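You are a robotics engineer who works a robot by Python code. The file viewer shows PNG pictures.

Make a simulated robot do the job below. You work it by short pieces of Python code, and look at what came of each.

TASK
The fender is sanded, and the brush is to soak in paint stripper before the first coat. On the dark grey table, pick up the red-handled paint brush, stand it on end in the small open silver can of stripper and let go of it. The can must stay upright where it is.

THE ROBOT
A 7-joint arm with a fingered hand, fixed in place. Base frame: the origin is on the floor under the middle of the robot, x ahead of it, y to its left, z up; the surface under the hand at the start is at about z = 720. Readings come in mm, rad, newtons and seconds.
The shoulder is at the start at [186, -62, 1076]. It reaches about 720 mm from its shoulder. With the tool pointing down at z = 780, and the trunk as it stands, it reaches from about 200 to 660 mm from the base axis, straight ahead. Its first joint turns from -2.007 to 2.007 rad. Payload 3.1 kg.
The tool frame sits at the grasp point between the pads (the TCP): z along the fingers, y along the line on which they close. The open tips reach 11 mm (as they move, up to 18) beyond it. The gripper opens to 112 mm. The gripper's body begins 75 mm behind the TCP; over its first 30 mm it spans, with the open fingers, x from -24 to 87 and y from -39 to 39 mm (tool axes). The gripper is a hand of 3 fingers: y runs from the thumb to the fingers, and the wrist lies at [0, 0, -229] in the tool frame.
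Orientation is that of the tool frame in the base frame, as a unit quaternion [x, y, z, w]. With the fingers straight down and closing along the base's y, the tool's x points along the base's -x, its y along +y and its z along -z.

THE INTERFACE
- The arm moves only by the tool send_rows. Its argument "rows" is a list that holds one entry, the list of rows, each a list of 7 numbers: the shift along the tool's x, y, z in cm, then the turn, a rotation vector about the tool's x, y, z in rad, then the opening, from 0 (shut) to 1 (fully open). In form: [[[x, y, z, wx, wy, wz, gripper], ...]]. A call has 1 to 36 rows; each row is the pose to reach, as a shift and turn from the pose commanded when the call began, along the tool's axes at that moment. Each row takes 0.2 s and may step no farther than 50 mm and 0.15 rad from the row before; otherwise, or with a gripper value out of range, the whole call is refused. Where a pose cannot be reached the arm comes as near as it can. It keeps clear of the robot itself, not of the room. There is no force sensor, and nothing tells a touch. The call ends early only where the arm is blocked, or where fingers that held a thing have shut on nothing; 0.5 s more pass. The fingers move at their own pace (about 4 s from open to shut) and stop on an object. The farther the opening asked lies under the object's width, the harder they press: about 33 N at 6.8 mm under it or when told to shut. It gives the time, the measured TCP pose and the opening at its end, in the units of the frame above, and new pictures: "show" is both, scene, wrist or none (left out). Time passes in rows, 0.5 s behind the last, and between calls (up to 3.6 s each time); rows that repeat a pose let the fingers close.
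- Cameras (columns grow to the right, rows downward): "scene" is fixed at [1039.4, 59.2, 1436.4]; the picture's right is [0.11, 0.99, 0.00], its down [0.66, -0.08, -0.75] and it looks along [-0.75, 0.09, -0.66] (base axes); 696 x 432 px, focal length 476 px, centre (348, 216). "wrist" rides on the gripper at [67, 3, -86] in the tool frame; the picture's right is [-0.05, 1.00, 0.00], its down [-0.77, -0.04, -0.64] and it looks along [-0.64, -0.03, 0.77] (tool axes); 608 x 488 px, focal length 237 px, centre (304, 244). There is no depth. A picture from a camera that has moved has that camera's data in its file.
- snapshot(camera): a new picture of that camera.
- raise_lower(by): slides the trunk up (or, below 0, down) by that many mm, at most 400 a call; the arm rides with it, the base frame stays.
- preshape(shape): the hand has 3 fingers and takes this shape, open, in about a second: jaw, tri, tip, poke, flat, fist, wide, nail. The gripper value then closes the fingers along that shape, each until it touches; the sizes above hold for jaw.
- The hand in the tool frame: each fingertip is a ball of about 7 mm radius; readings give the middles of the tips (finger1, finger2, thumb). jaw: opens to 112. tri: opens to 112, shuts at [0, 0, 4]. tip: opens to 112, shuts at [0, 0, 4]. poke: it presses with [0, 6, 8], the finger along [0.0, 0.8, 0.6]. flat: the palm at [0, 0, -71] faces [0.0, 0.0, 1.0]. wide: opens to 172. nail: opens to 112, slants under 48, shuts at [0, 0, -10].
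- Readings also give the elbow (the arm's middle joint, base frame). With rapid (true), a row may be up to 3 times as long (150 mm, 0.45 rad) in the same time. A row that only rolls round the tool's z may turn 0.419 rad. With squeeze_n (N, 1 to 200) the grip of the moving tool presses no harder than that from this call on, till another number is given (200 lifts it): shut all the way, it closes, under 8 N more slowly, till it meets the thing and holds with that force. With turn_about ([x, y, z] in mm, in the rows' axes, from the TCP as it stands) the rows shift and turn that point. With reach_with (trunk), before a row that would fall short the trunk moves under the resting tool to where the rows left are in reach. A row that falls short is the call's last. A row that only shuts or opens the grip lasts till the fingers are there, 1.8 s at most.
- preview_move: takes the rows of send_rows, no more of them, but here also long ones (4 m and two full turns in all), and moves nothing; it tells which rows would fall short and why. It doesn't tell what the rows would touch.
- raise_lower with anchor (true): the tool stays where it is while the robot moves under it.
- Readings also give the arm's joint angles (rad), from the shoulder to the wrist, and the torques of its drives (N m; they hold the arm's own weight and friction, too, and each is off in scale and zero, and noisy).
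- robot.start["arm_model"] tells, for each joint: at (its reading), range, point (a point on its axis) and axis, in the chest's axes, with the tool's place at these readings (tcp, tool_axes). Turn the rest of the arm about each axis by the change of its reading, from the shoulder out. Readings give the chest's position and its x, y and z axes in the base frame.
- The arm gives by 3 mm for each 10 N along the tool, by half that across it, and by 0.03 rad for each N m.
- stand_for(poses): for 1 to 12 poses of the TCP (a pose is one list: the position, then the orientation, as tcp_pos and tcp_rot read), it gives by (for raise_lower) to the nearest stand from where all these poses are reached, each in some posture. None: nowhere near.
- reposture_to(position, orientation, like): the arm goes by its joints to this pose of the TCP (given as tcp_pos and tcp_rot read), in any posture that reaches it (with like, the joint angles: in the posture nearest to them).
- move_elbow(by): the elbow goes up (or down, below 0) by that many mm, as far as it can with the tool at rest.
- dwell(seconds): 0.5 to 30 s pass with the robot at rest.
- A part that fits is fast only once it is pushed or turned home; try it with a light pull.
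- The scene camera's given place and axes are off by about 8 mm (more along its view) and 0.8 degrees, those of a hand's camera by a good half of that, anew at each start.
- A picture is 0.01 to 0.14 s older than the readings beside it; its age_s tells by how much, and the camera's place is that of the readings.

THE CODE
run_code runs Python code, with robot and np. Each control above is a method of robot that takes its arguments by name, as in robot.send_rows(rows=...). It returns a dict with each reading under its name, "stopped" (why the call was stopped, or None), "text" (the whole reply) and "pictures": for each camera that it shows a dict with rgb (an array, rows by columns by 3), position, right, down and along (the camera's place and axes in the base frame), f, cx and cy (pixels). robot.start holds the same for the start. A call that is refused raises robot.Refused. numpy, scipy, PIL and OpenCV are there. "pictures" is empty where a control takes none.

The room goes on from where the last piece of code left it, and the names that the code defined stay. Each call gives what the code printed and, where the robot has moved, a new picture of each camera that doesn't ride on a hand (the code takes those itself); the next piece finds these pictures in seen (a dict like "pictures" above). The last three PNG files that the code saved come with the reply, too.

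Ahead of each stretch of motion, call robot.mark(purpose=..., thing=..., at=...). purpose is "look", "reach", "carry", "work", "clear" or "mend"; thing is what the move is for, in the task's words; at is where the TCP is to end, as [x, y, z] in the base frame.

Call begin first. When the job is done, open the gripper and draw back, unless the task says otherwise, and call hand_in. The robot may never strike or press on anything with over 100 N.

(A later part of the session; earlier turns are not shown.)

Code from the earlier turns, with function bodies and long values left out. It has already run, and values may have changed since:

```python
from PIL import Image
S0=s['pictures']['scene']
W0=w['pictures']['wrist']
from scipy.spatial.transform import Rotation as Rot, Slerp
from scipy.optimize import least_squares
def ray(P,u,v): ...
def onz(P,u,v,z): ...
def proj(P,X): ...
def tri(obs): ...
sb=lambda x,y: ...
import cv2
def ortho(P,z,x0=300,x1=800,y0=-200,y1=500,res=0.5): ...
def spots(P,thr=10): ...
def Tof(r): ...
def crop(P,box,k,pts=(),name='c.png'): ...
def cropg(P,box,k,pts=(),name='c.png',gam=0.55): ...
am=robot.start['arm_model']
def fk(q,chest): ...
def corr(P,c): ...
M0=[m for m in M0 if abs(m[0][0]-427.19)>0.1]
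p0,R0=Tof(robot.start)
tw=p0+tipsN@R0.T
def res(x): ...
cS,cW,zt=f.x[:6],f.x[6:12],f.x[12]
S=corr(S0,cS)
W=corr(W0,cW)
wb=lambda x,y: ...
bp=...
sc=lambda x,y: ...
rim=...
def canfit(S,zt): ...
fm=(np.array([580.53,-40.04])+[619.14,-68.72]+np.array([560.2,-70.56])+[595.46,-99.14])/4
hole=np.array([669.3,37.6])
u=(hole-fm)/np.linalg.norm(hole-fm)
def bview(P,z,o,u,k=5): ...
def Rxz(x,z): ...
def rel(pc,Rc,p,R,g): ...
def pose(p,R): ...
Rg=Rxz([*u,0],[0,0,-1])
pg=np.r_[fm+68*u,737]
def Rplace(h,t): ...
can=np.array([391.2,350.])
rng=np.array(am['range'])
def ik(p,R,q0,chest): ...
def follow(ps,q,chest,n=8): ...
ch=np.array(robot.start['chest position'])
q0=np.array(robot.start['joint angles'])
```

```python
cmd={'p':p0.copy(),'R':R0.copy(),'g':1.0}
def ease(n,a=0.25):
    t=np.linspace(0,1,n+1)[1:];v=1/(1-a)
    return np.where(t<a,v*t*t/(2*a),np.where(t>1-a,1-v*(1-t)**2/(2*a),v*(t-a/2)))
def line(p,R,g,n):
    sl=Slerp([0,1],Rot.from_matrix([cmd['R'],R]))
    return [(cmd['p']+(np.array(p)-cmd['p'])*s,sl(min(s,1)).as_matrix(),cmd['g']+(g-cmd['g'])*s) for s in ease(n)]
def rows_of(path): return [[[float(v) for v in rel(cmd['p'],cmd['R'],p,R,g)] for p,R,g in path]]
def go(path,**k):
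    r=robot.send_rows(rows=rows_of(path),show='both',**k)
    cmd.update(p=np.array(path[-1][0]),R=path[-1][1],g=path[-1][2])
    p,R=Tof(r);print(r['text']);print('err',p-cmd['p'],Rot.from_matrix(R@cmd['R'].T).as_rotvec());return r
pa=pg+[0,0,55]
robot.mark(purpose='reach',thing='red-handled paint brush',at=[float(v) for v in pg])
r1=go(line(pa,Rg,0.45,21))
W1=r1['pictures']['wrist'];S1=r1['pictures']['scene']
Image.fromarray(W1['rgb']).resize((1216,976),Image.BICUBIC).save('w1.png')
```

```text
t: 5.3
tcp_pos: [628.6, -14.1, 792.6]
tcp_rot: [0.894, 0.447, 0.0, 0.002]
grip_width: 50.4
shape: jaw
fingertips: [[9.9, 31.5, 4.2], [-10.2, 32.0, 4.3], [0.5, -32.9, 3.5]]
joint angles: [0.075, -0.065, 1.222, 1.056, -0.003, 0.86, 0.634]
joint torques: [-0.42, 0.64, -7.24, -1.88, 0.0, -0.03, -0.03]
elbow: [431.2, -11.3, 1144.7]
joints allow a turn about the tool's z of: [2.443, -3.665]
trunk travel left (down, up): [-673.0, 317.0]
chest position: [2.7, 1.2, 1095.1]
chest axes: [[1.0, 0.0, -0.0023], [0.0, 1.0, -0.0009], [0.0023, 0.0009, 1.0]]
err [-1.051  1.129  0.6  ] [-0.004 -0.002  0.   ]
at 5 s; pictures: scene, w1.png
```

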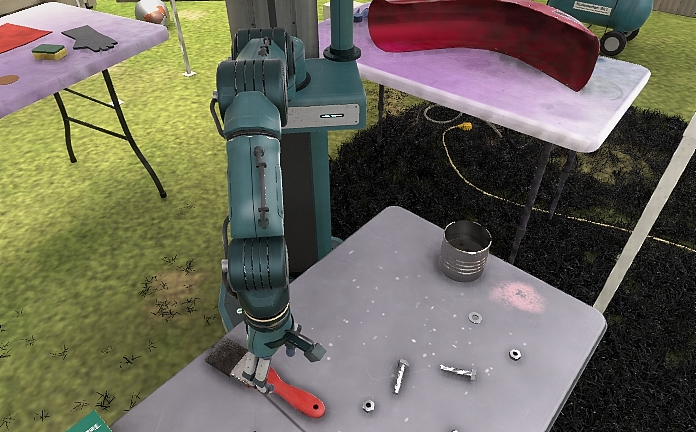

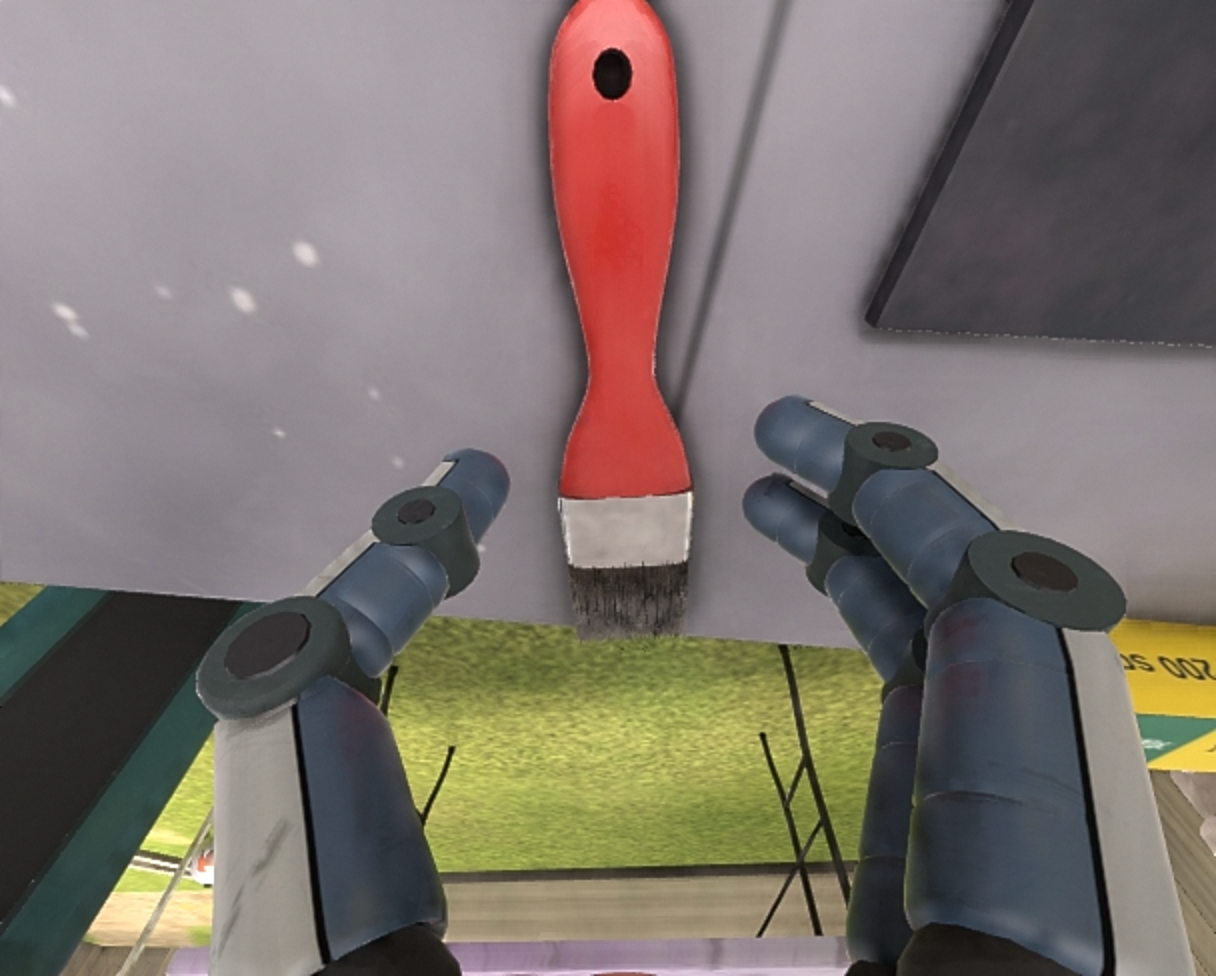

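```python
Wc1=corr(W1,cW)
sp1=np.array([(305,253),(243,300),(164,292),(375,393),(398,462),(279,433),(6,96),(482,548),(64,312)])/2
def refine(P,uv,h=5):
    g=P['rgb'].astype(float).mean(2);u_,v_=int(uv[0]),int(uv[1])
    pa=g[v_-h:v_+h+1,u_-h:u_+h+1];d=pa-np.median(np.r_[pa[0],pa[-1],pa[:,0],pa[:,-1]]);w=np.clip(d-0.35*d.max(),0,None);yy,xx=np.mgrid[-h:h+1,-h:h+1]
    return np.array([u_+.5+(w*xx).sum()/w.sum(),v_+.5+(w*yy).sum()/w.sum()])
M0=[m for m in M0 if abs(m[0][0]-417.369)>0.1 and abs(m[0][0]-376.638)>0.1]
M1=[]
for i,(a,b) in enumerate(M0):
    q=proj(Wc1,onz(S,*a,zt));d=np.linalg.norm(sp1-q,axis=1)
    if d.min()<10: print(i,q,sp1[d.argmin()]-q);M1.append((i,sp1[d.argmin()]))
p1,R1=Tof(r1)
tw1=p1+np.array([[10,32,4],[-10,32,4],[0,-33,3.]])@R1.T
t1px=np.array([(792,431),(773,505),(476,483)])/2
def jit(P,p,e):
    Rj=Rot.from_rotvec(e[3:]).as_matrix();Q=dict(P);Q['position']=p+e[:3]+Rj@(P['position']-p)
    for k in('right','down','along'):Q[k]=Rj@P[k]
    return Q
def cams(x): return corr(S0,x[:6]),jit(corr(W0,x[6:12]),p0,x[13:19]),jit(corr(W1,x[6:12]),p1,x[19:25])
def res(x):
    S,W,Wb=cams(x);z=x[12];r=[]
    for a,b in M0: r+=list((proj(W,onz(S,*a,z))-b)/0.25)
    for i,c in M1: r+=list((proj(Wb,onz(S,*M0[i][0],z))-c)/0.5)
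    r+=list((proj(S,tw[2])-[204.2,201.9])/1.2)+list((proj(S,tw[1])-[296.1,200.2])/1.2)
    r+=list((proj(corr(W0,x[6:12]),tw)-np.array([[475,211.9],[457.3,251],[165.6,245]])).ravel()/3)
    r+=list((proj(corr(W1,x[6:12]),tw1)-t1px).ravel()/1.5)
    X,_=tri([(S,*bp['hole'][0]),(W,*bp['hole'][1])]);r+=list((proj(Wb,X)-[612.5/2,73.5/2])/1.0)
    r+=list(x[:6]/[8,8,14,.014,.014,.014])+list(x[6:12]/[4.5,4.5,8,.008,.008,.008])+[(z-720)/10]
    r+=list(x[13:25]/([.6,.6,.6,.002,.002,.002]*2))
    return np.array(r)
f=least_squares(res,np.r_[cS,cW,zt,np.zeros(12)],loss='soft_l1',x_scale=[1,1,1,.002,.002,.002]*2+[1]+[1,1,1,.002,.002,.002]*2)
print(f.x,'\n',np.sqrt(np.diag(np.linalg.inv(f.jac.T@f.jac))),'\n',f.fun[2*len(M0):])
cS,cW,zt=f.x[:6],f.x[6:12],f.x[12];S,W,Wc1=cams(f.x);xf=f.x
for k,c in {'hole':(612.5,73.5),'fer1':(562,499),'fer2':(691,492)}.items(): print(k,*tri([(S,*bp[k][0]),(W,*bp[k][1]),(Wc1,c[0]/2,c[1]/2)]))
Image.fromarray(np.vstack([bview(S,zt+7.5,fm,u),bview(Wc1,zt+7.5,fm,u)])).save('bv.png')
crop(S1,(220,330,340,430),9,[proj(S,t) for t in tw1],'tips.png')
```

```text
9 [ 34.27  158.342] [-2.27  -2.342]
11 [139.489 216.02 ] [0.011 0.48 ]
14 [ 81.475 145.496] [0.525 0.504]
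16 [239.99 273.71] [1.01 0.29]
18 [198.517 230.703] [0.483 0.297]
20 [ 1.629 47.498] [1.371 0.502]
21 [120.955 149.921] [0.545 0.079]
23 [186.624 196.474] [0.876 0.026]
26 [152.31 126.67] [ 0.19 -0.17]
[ -4.866  -7.864   0.634   0.005  -0.014  -0.008  -6.264  -1.429  10.384   0.008   0.001  -0.003 719.938  -0.055   0.746  -0.003  -0.     -0.
   0.001   0.076  -0.291  -0.052   0.     -0.001  -0.001] 
 [3.591 1.991 2.948 0.002 0.005 0.004 0.857 0.471 1.02  0.003 0.004 0.005 1.359 0.584 0.957 0.559 0.002 0.002 0.002 0.577 0.659 0.583 0.002 0.002
 0.002] 
 [ 4.809  5.019  0.748 -0.444 -0.188 -0.818 -0.868  0.085  0.157 -0.134 -1.6   -1.092  0.059 -0.002 -0.489  0.219  1.163  0.371  0.462 -0.347  0.482
  0.403  1.597  0.191  1.114  0.079  1.092 -0.208 -1.594 -0.469 -1.106  0.357 -2.016  0.009 -0.23   1.052 -0.608 -0.983  0.045  0.349 -1.034 -0.58
 -1.392 -0.317  1.298  0.977  0.08  -0.373 -0.006 -0.092  1.244 -0.006 -0.221 -0.174  0.444  0.126 -0.484 -0.087  0.193 -0.345 -0.348]
hole [668.331  38.223 734.034] [0.2, 0.1, 0.2]
fer1 [580.044 -40.448 735.041] [0.7, 1.4, 1.1]
fer2 [618.513 -68.724 733.962] [0.9, 1.2, 1.1]
at 5 s; pictures: bv.png, tips.png
```

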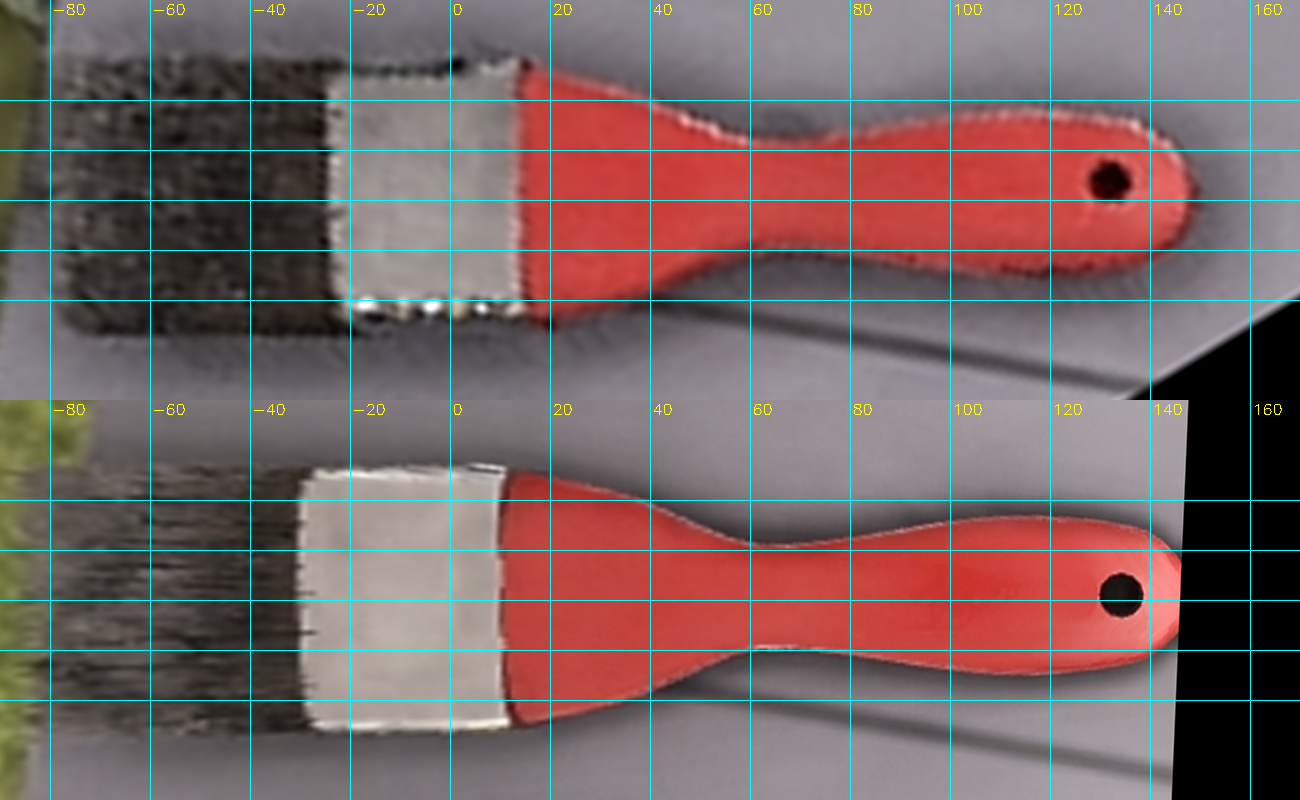

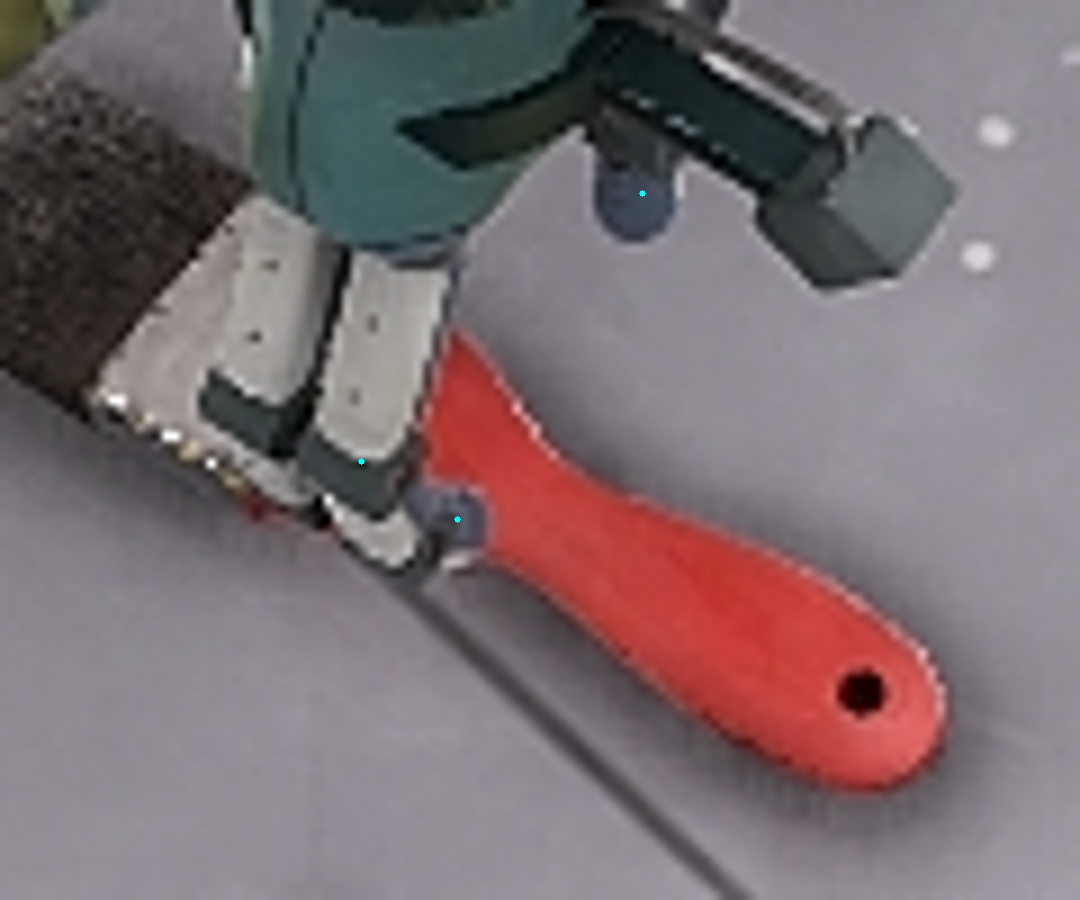

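```python
pg=np.r_[fm+69*u,730.7]+0.8*Rg[:,1]
robot.mark(purpose='reach',thing='red-handled paint brush',at=[float(v) for v in pg])
path=line(pg,Rg,0.36,7)+[(pg,Rg,0.0),(pg,Rg,0.0)]
r2=go(path,squeeze_n=25)
W2=r2['pictures']['wrist'];S2=r2['pictures']['scene']
Image.fromarray(W2['rgb']).resize((1216,976),Image.BICUBIC).save('w1.png')
crop(S2,(200,320,340,430),8,[],'tips.png')
```

```text
t: 9.1
tcp_pos: [631.2, -14.3, 732.0]
tcp_rot: [0.894, 0.447, 0.0, 0.002]
grip_width: 18.1
shape: jaw
fingertips: [[9.6, 16.7, 4.7], [-10.1, 14.4, 4.4], [0.1, -16.3, 2.5]]
joint angles: [0.061, -0.047, 1.457, 0.845, -0.003, 0.836, 0.63]
joint torques: [-0.19, 0.73, -7.72, -1.72, 0.0, -0.15, -0.04]
elbow: [441.9, -11.7, 1087.0]
joints allow a turn about the tool's z of: [2.443, -3.665]
trunk travel left (down, up): [-673.0, 317.0]
chest position: [2.9, 1.3, 1095.1]
chest axes: [[1.0, 0.0, -0.0024], [0.0, 1.0, -0.001], [0.0024, 0.001, 1.0]]
err [0.309 0.609 1.3  ] [-0.004 -0.002  0.   ]
at 9 s; pictures: scene, w1.png, tips.png
```

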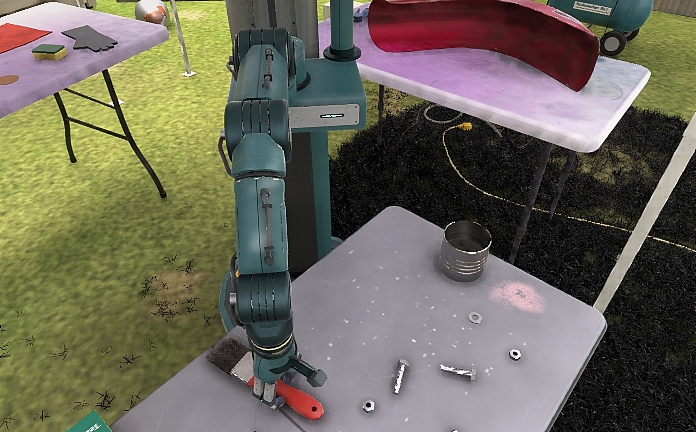

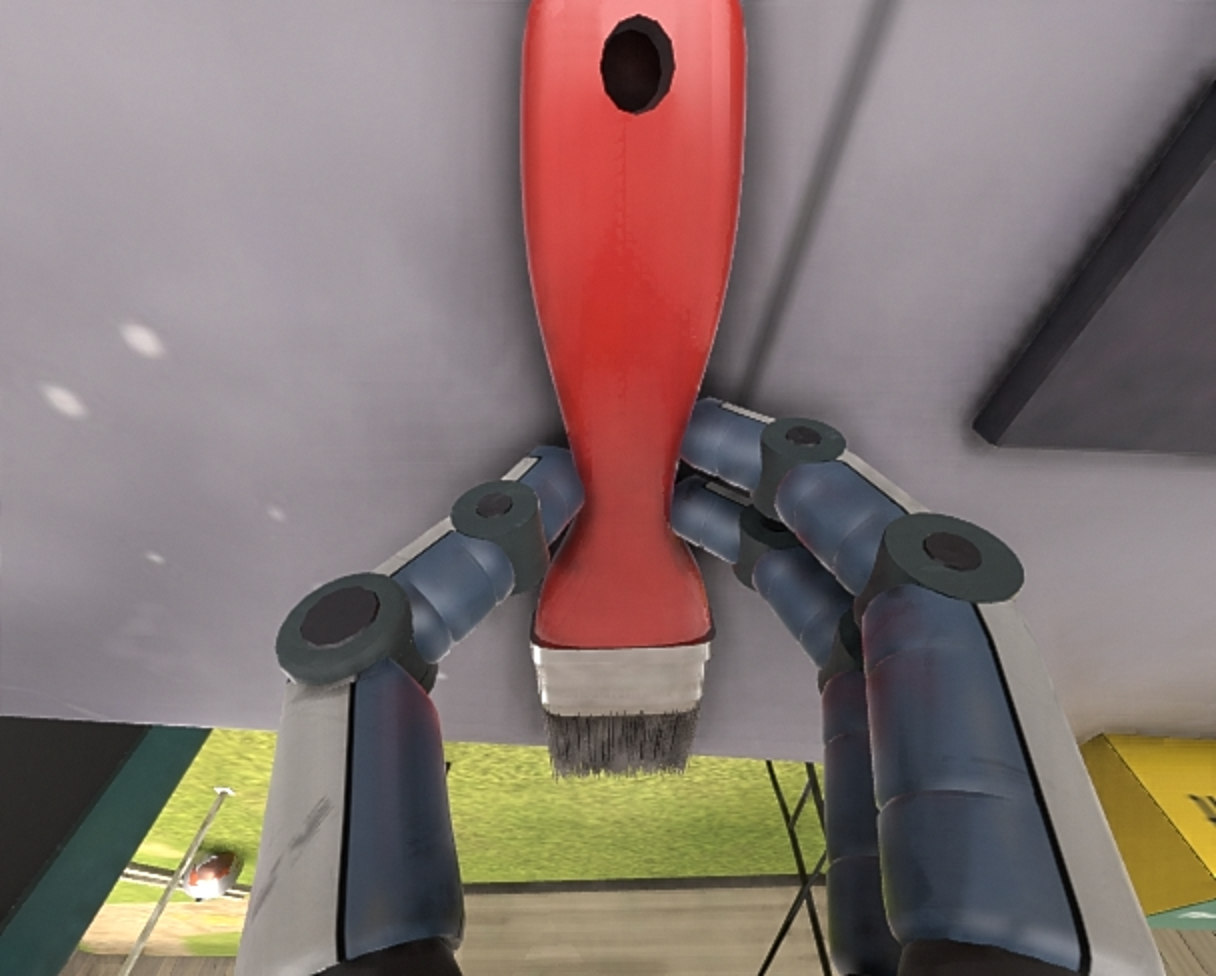

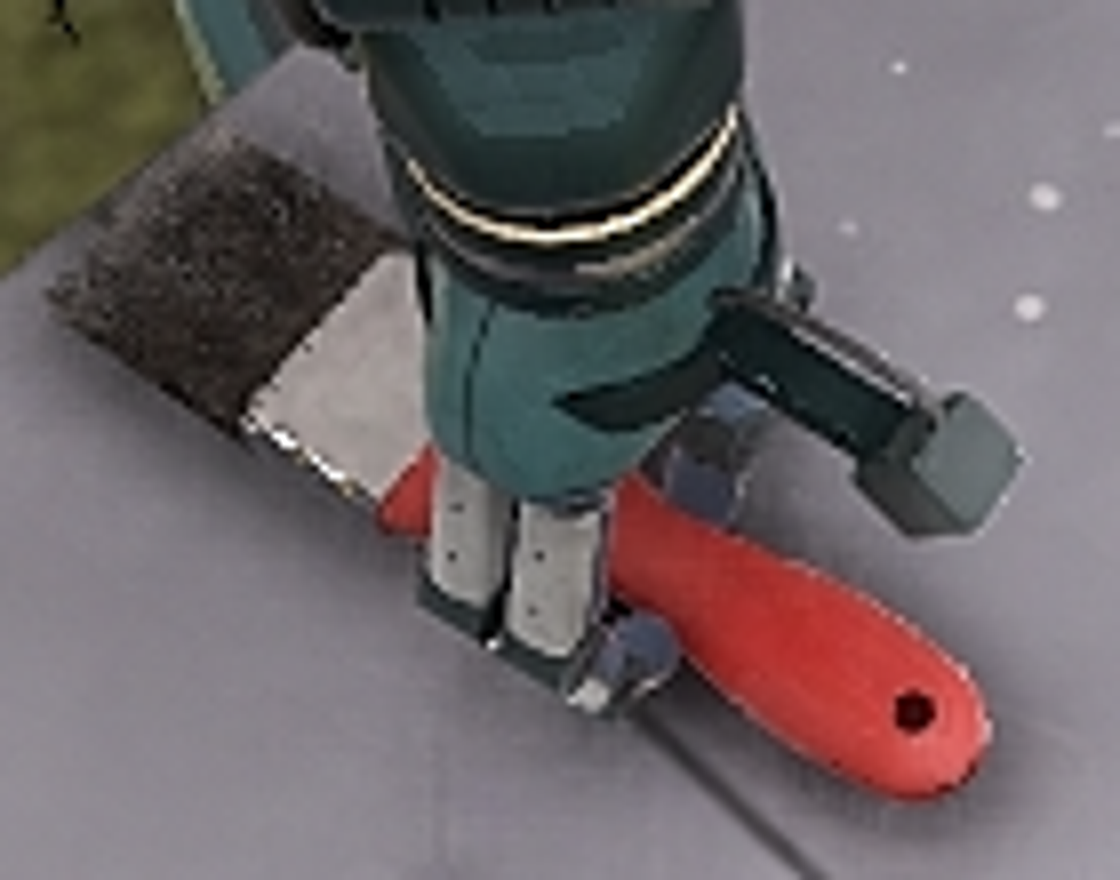

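```python
cf,_=canfit(S,zt);print(cf)
pl=pg+[-8,4,65]
robot.mark(purpose='carry',thing='red-handled paint brush',at=[float(v) for v in pl])
r3=go(line(pl,Rg,0,6))
W3=r3['pictures']['wrist'];S3=r3['pictures']['scene']
Image.fromarray(W3['rgb']).resize((1216,976),Image.BICUBIC).save('w1.png')
crop(S3,(185,295,335,420),8,[],'tips.png')
```

```text
[387.913 349.711 804.203  44.804]
t: 10.7
tcp_pos: [622.7, -9.8, 797.4]
tcp_rot: [0.894, 0.447, 0.0, 0.002]
grip_width: 18.3
shape: jaw
fingertips: [[9.6, 16.7, 4.7], [-10.1, 14.4, 4.4], [0.1, -16.3, 2.5]]
joint angles: [0.066, -0.065, 1.171, 1.147, -0.003, 0.82, 0.642]
joint torques: [-0.2, 0.88, -7.39, -1.88, -0.02, -0.03, -0.07]
elbow: [431.0, -11.8, 1155.9]
joints allow a turn about the tool's z of: [2.443, -3.665]
trunk travel left (down, up): [-673.0, 317.0]
chest position: [2.9, 1.3, 1095.1]
chest axes: [[1.0, 0.0, -0.0024], [0.0, 1.0, -0.001], [0.0024, 0.001, 1.0]]
err [-0.191  1.109  1.7  ] [-0.004 -0.002  0.   ]
at 11 s; pictures: scene, w1.png, tips.png
```

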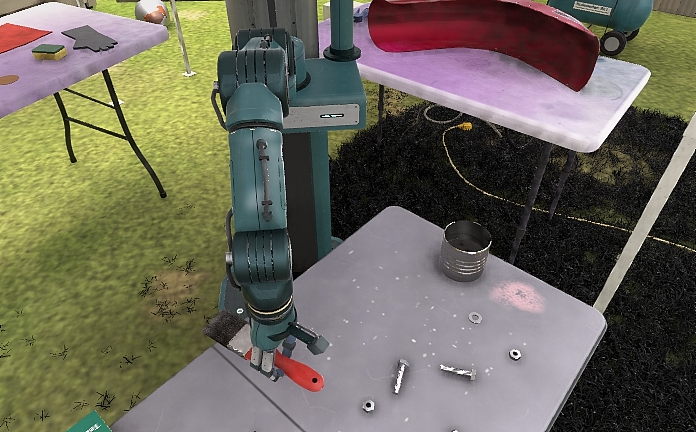

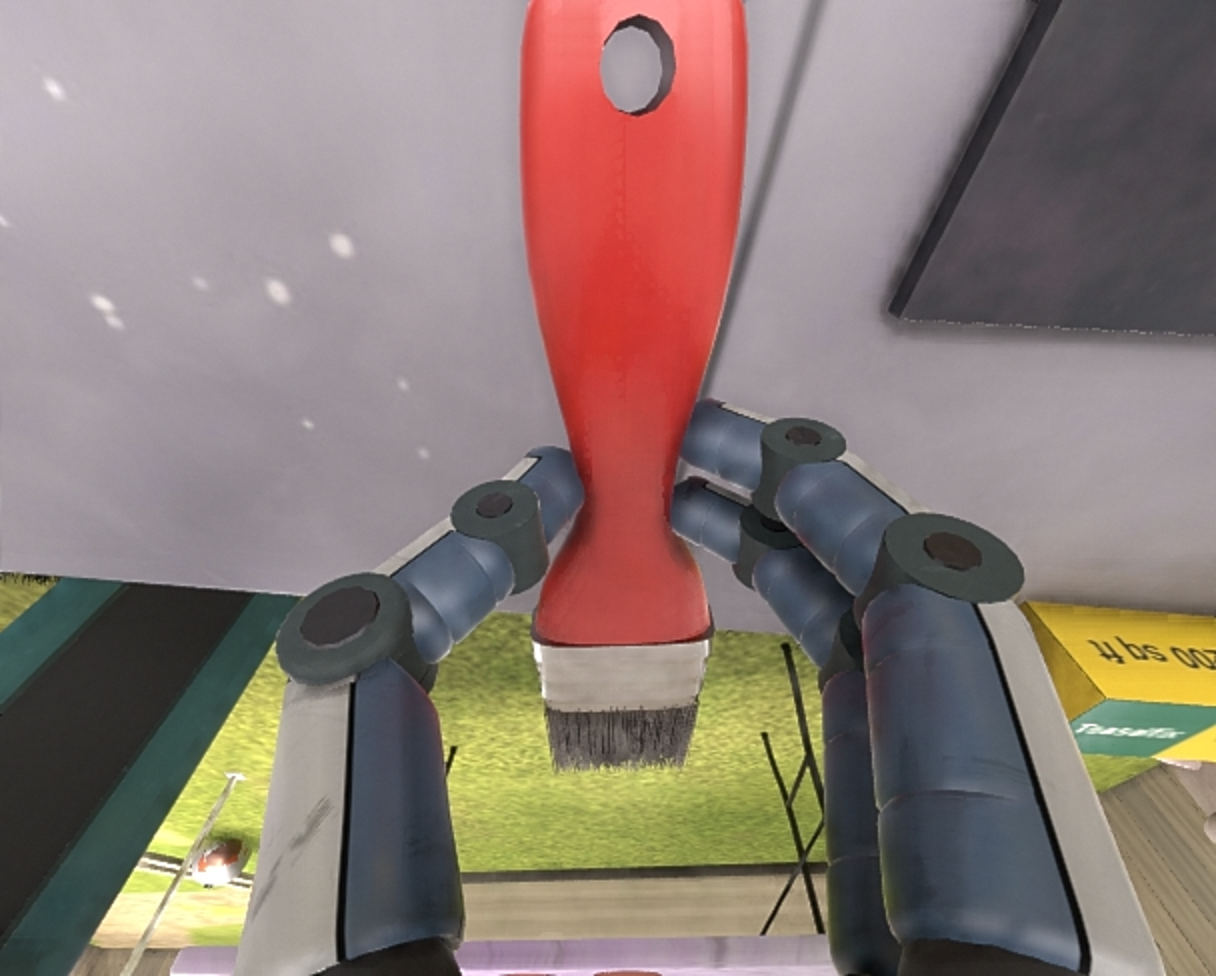

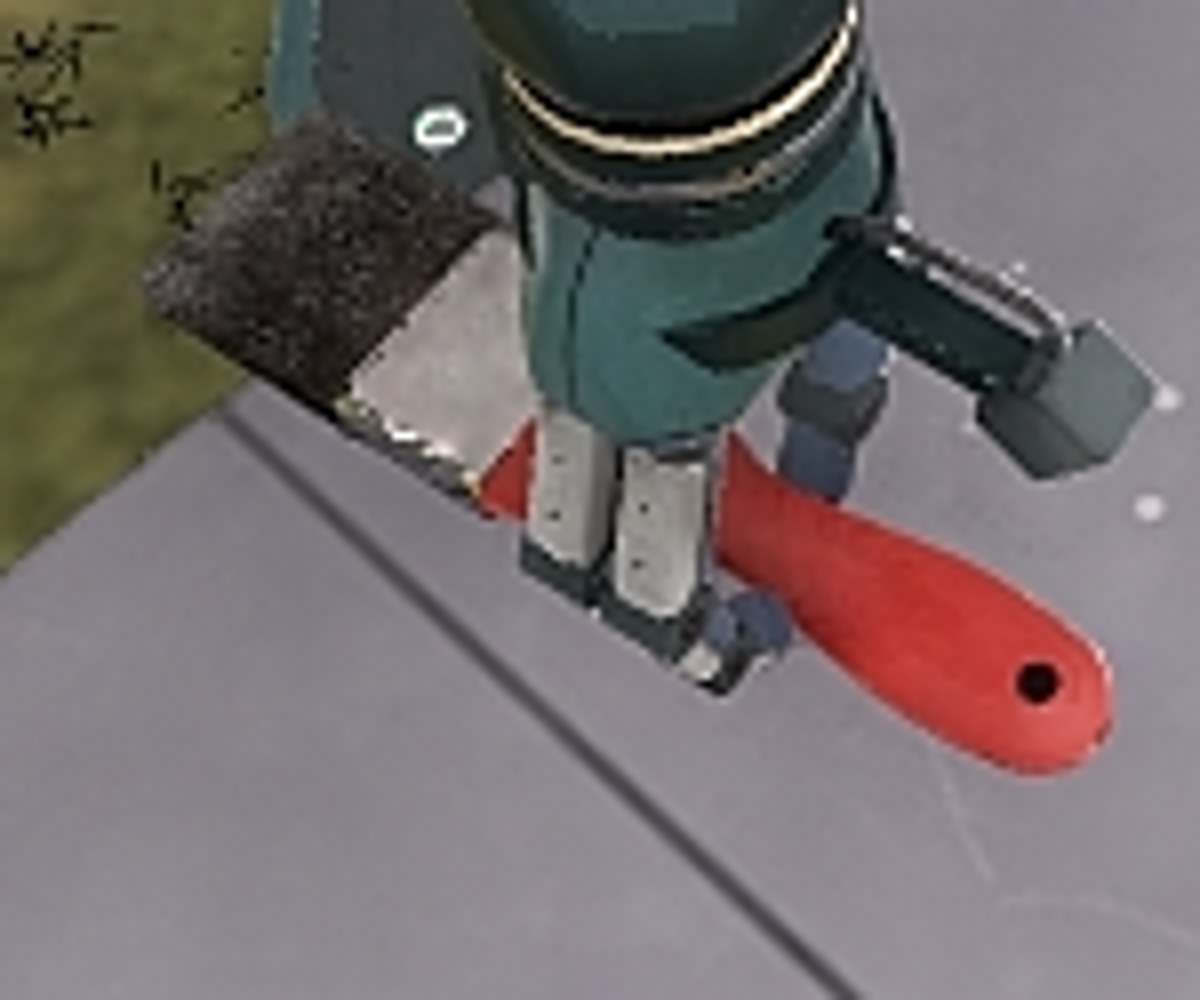

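```python
can=cf[:2].copy()
tipT=np.array([-145,0,6.])
def carry(h,t,n=24,zt_=830):
    Rp=Rplace(h,t);d=np.array([np.cos(np.radians(h)),np.sin(np.radians(h)),0])
    pe=np.r_[can,zt_]+3*d-Rp@tipT;ps=cmd['p']
    c1=ps+(pe-ps)*[0.2,0.2,0.65];c2=ps+(pe-ps)*[0.7,0.7,1.08]
    sl=Slerp([0,1],Rot.from_matrix([cmd['R'],Rp]))
    return [((1-s)**3*ps+3*(1-s)**2*s*c1+3*(1-s)*s*s*c2+s**3*pe,sl(min(s,1)).as_matrix(),0.) for s in ease(n)]
for h in (85,100):
    path=carry(h,13);q=np.array(r3['joint angles']);print(h)
    for i,(p,R,g) in enumerate(path):
        q,e=ik(p,R,q,ch)
        if i%2: print(q,round(e,1),(p+R@tipT).round(),fk(q,ch)[2][5].round())
    pe,Rp,_=path[-1]
    print(ik(pe+[0,0,-110],Rp,q,ch))
    print(robot.preview_move(rows=rows_of(path+[(pe+[0,15,-110],Rp,0),(pe+[0,15,-110]-70*Rp[:,2],Rp,0)]))['text'])
```

```text
85
[ 0.073 -0.069  1.16   1.154  0.031  0.821  0.609] 0.0 [ 534. -123.  793.] [ 618.  -12. 1031.]
[ 0.098 -0.097  1.047  1.31   0.137  0.757  0.511] 0.0 [ 529. -109.  801.] [ 604.  -13. 1048.]
[ 0.14  -0.159  0.885  1.526  0.34   0.683  0.325] 0.0 [518. -81. 812.] [ 578.  -12. 1073.]
[ 0.191 -0.256  0.725  1.74   0.62   0.633  0.079] 0.0 [503. -38. 824.] [ 546.   -3. 1094.]
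[ 0.234 -0.368  0.599  1.919  0.931  0.614 -0.185] 0.0 [486.  13. 832.] [ 513.   11. 1107.]
[ 0.256 -0.481  0.51   2.07   1.265  0.627 -0.467] 0.0 [468.  70. 838.] [ 481.   30. 1111.]
[ 0.245 -0.576  0.463  2.197  1.608  0.682 -0.762] 0.0 [449. 132. 841.] [ 451.   54. 1106.]
[ 0.201 -0.65   0.467  2.295  1.922  0.793 -1.041] 0.0 [430. 196. 842.] [ 423.   82. 1093.]
[ 0.138 -0.713  0.532  2.35   2.171  0.963 -1.272] 0.0 [412. 260. 839.] [ 399.  111. 1071.]
[ 0.083 -0.762  0.633  2.35   2.319  1.135 -1.419] 0.0 [398. 312. 835.] [ 382.  137. 1047.]
[ 0.05  -0.789  0.711  2.327  2.383  1.243 -1.489] 0.0 [391. 343. 831.] [ 374.  152. 1030.]
[ 0.039 -0.797  0.739  2.316  2.4    1.279 -1.509] 0.0 [388. 353. 830.] [ 371.  157. 1024.]
(array([ 0.029, -0.783,  1.228,  2.051,  2.428,  1.446, -1.661]), np.float64(0.03906824760057383))
every row is in reach
fingertips at the last pose, as now bent (base frame): [[400.0, 332.0, 887.0], [398.0, 327.0, 867.0], [368.0, 331.0, 877.0]]
100
[ 0.074 -0.069  1.163  1.148  0.033  0.827  0.604] 0.0 [ 535. -123.  793.] [ 619.  -12. 1031.]
[ 0.1   -0.097  1.057  1.286  0.141  0.783  0.491] 0.0 [ 530. -111.  801.] [ 606.  -14. 1048.]
[ 0.141 -0.154  0.908  1.478  0.336  0.742  0.295] 0.0 [521. -83. 813.] [ 584.  -14. 1072.]
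[ 0.184 -0.234  0.761  1.668  0.582  0.728  0.057] 0.0 [507. -42. 824.] [ 557.   -7. 1094.]
[ 0.213 -0.318  0.647  1.827  0.832  0.739 -0.176] 0.0 [491.   9. 833.] [ 530.    6. 1106.]
[ 0.222 -0.4    0.569  1.961  1.083  0.77  -0.407] 0.0 [473.  66. 839.] [ 504.   25. 1110.]
[ 0.208 -0.475  0.531  2.07   1.333  0.823 -0.641] 0.0 [454. 128. 842.] [ 480.   49. 1105.]
[ 0.171 -0.54   0.541  2.146  1.57   0.905 -0.874] 0.0 [434. 192. 842.] [ 458.   77. 1091.]
[ 0.119 -0.596  0.603  2.179  1.772  1.023 -1.091] 0.0 [415. 258. 839.] [ 440.  109. 1070.]
[ 0.069 -0.635  0.696  2.164  1.899  1.144 -1.248] 0.0 [399. 311. 835.] [ 429.  137. 1047.]
[ 0.037 -0.655  0.766  2.134  1.955  1.222 -1.328] 0.0 [390. 343. 831.] [ 423.  154. 1030.]
[ 0.027 -0.66   0.792  2.12   1.97   1.248 -1.352] 0.0 [387. 353. 830.] [ 421.  160. 1024.]
(array([ 0.004, -0.628,  1.243,  1.872,  2.014,  1.332, -1.544]), np.float64(0.03448878162798429))
every row is in reach
fingertips at the last pose, as now bent (base frame): [[409.0, 336.0, 887.0], [408.0, 331.0, 867.0], [378.0, 327.0, 877.0]]
at 11 s; pictures: scene
```

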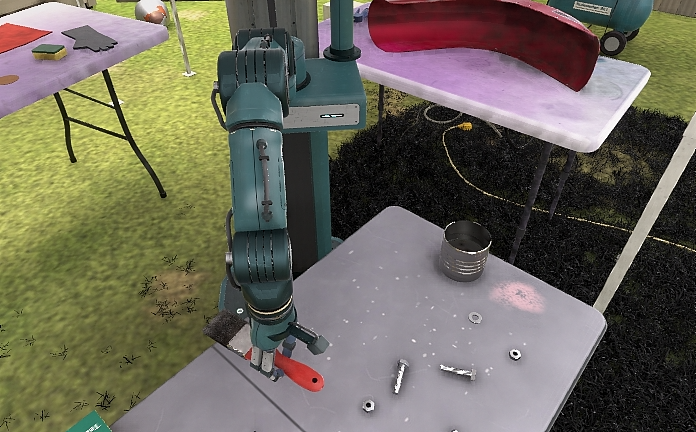

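```python
H=97
path=carry(H,13,24,832)
robot.mark(purpose='carry',thing='red-handled paint brush',at=[float(v) for v in path[-1][0]])
r4=go(path)
W4=r4['pictures']['wrist'];S4=r4['pictures']['scene']
p4,R4=Tof(r4);Wc4=corr(W4,cW)
circ=lambda c,z,r:[np.array([c[0]+r*np.cos(a),c[1]+r*np.sin(a),z]) for a in np.linspace(0,2*np.pi,24,endpoint=False)]
bpts=np.array([[-145,-26,6],[-145,26,6],[65,0,-3],[-50,25,-2],[-50,-25,-2]])
Image.fromarray(W4['rgb']).resize((1216,976),Image.BICUBIC).save('w1.png')
crop(W4,(230,310,400,488),6,[proj(Wc4,X) for X in circ(can,cf[2],cf[3])],'wc.png')
crop(S4,(400,60,580,300),4,[proj(S,p4+R4@b) for b in bpts],'sc.png')
```

```text
t: 12.9
tcp_pos: [559.3, 90.9, 891.7]
tcp_rot: [0.826, 0.524, 0.141, -0.155]
grip_width: 0.0
shape: jaw
fingertips: [[10.8, 6.2, 5.4], [-10.2, 5.1, 3.9], [0.3, -6.0, 3.0]]
joint angles: [0.188, -0.257, 0.688, 1.777, 0.681, 0.686, -0.026]
joint torques: [-0.42, 0.86, -5.77, -1.7, 0.23, 0.11, -0.08]
elbow: [372.1, -13.8, 1258.9]
joints allow a turn about the tool's z of: [3.142, -3.316]
trunk travel left (down, up): [-673.0, 317.0]
chest position: [2.5, 1.3, 1095.1]
chest axes: [[1.0, 0.0, -0.0021], [0.0, 1.0, -0.001], [0.0021, 0.001, 1.0]]
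stopped in row 9: the held thing left the tool; the commanded pose is now the measured one
err [ 175.015 -288.361  -82.933] [-0.918  0.239 -0.449]
at 13 s; pictures: scene, w1.png, wc.png, sc.png
```

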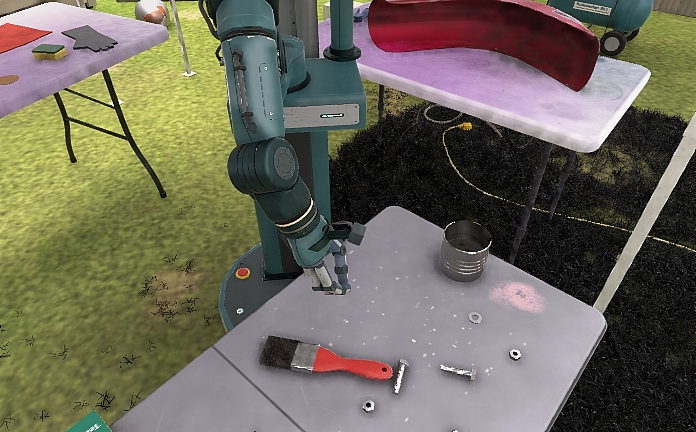

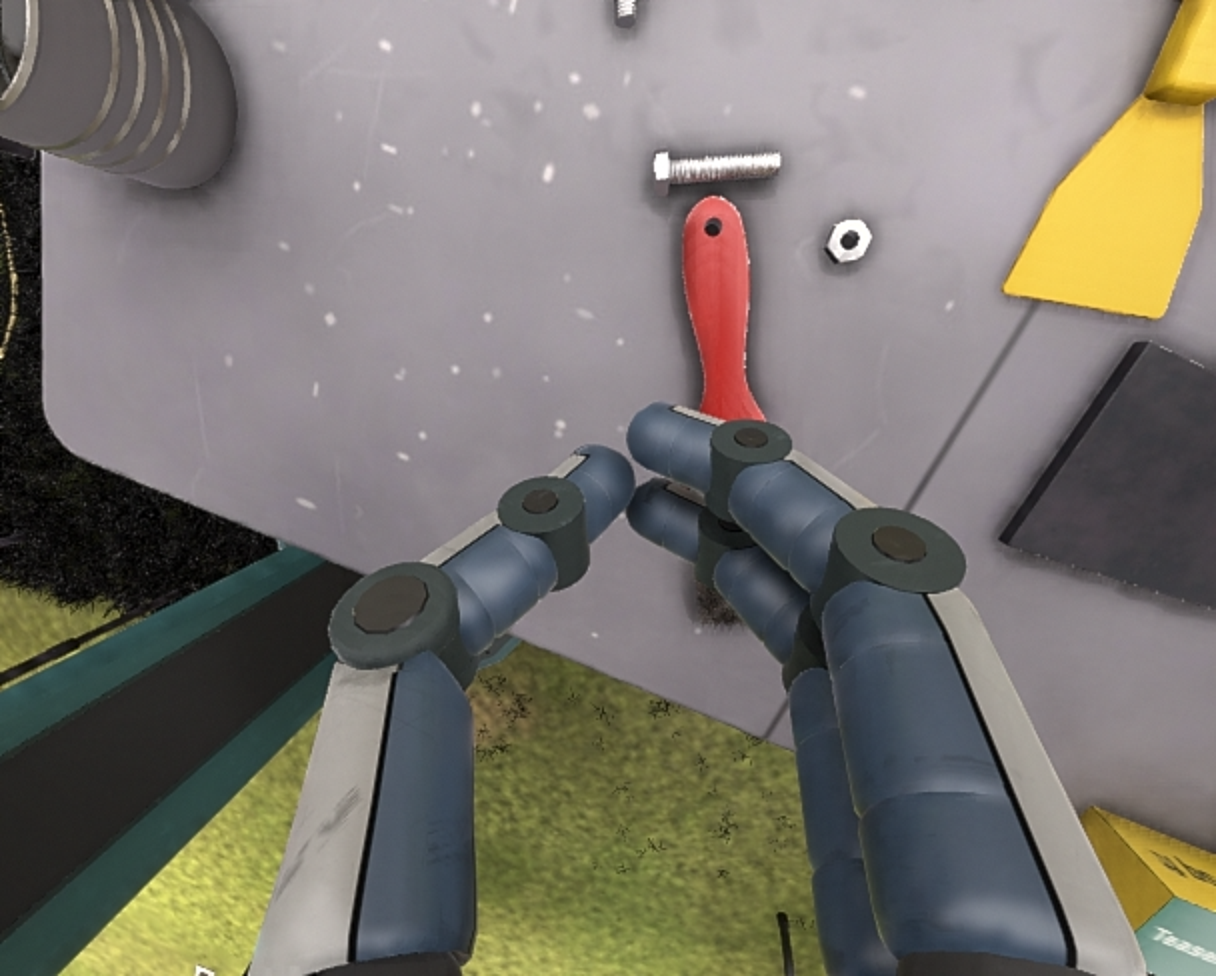

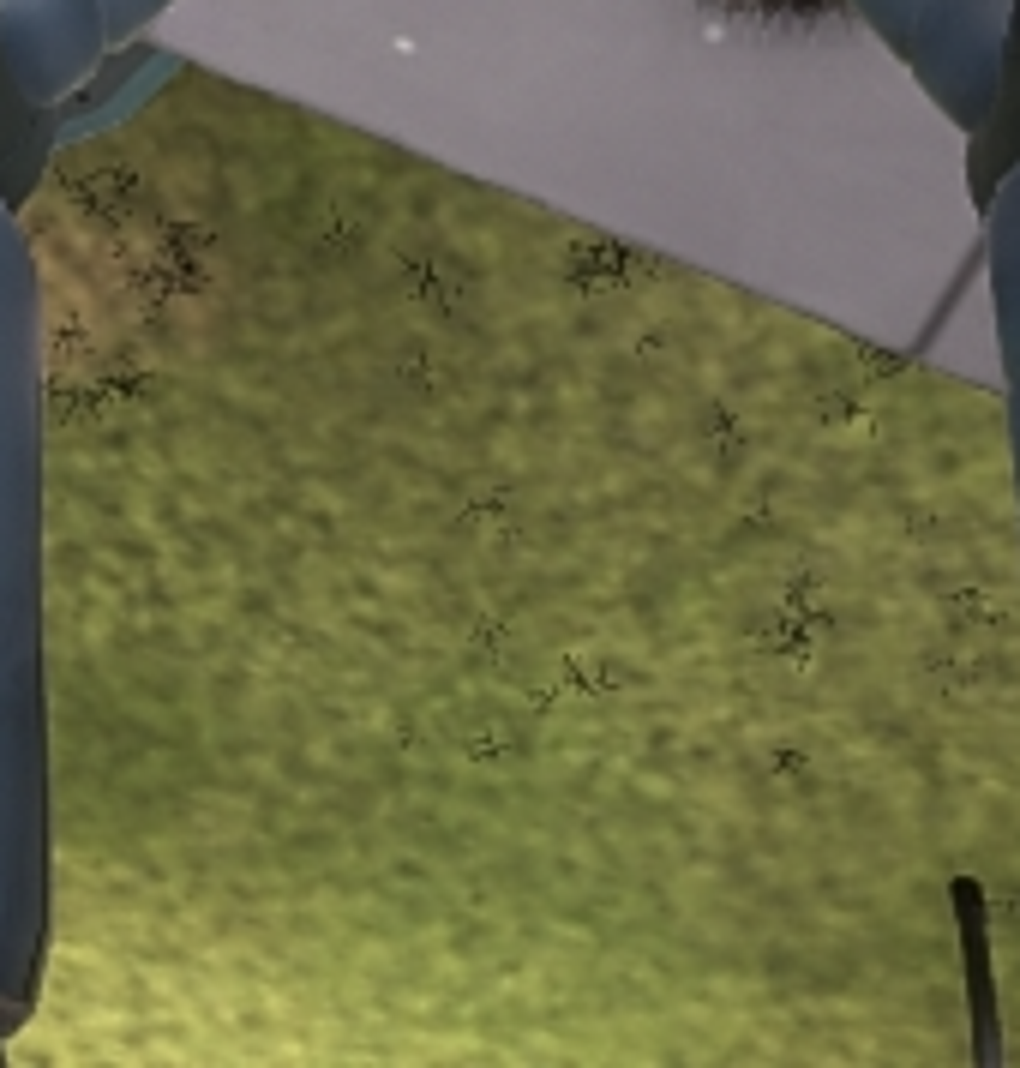

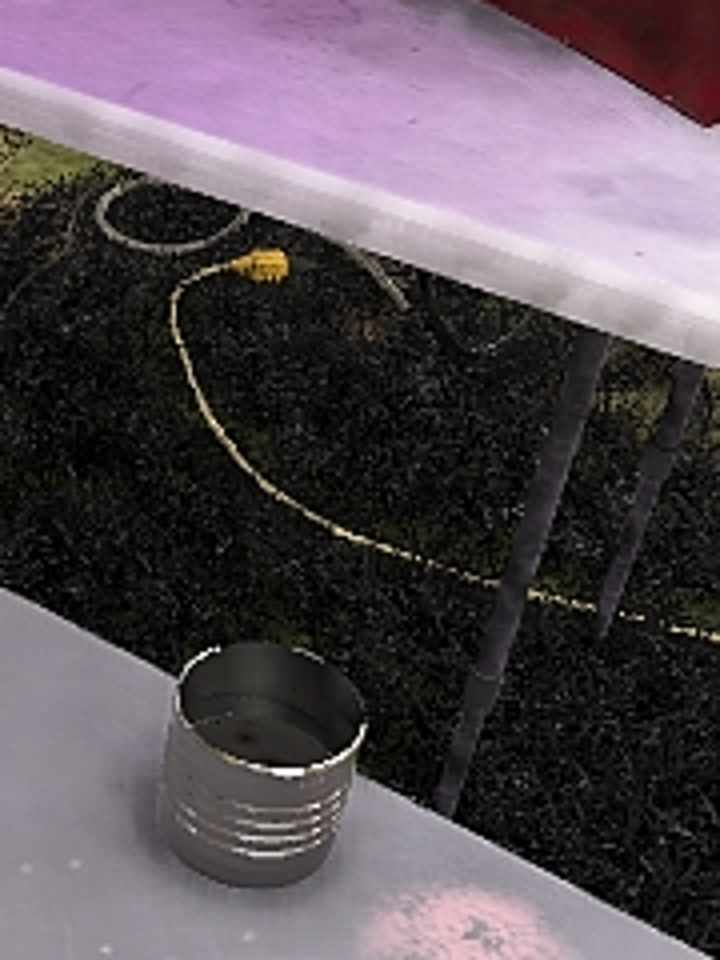

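```python
cmd.update(p=p4.copy(),R=R4.copy(),g=0.0)
def cr(P,box,k): return np.array(Image.fromarray(P['rgb']).crop(box).resize(((box[2]-box[0])*k,(box[3]-box[1])*k),Image.BICUBIC))
g_=lambda im:(255*(im/255.)**0.7).astype(np.uint8)
Image.fromarray(g_(np.hstack([cr(W2,(245,185,385,395),5),cr(W3,(245,185,385,395),5)]))).save('cmp.png')
Image.fromarray(g_(np.hstack([cr(W1,(281,0,331,65),10),cr(W2,(294,0,344,65),10),cr(W3,(294,0,344,65),10)]))).save('holes.png')
s=robot.snapshot(camera='scene');S5=s['pictures']['scene'];print(s['text'])
crop(S5,(245,320,425,425),8,[],'sc.png')
p2,R2=Tof(r2);p3,R3=Tof(r3);Wc2=corr(W2,cW);Wc3=corr(W3,cW)
for Wc,p,R,a,b in [(Wc2,p2,R2,(200+913/8,320+712/8),(638/2,64/2)),(Wc3,p3,R3,(185+1037/8,295+682/8),(638/2,65/2))]:
    X,e=tri([(S,*a),(Wc,*b)]);print(X,e,R.T@(X-p),R.T@(Wc['position']-p))
print([ (i+1,q[0].round()) for i,q in enumerate(path[:10])])
```

```text
taken
[670.822  35.706 732.852] [0.2, 0.2] [63.777  1.697 -0.96 ] [ 60.52   -2.002 -76.889]
[662.573  41.428 802.352] [1.3, 1.3] [64.897  1.18  -5.064] [ 62.649  -3.196 -77.478]
[(1, array([622., -10., 797.])), (2, array([620.,  -6., 802.])), (3, array([617.,  -1., 810.])), (4, array([611.,   8., 821.])), (5, array([604.,  21., 834.])), (6, array([594.,  37., 850.])), (7, array([582.,  56., 867.])), (8, array([569.,  77., 882.])), (9, array([556.,  99., 897.])), (10, array([542., 122., 910.]))]
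at 13 s; pictures: cmp.png, holes.png, sc.png
```

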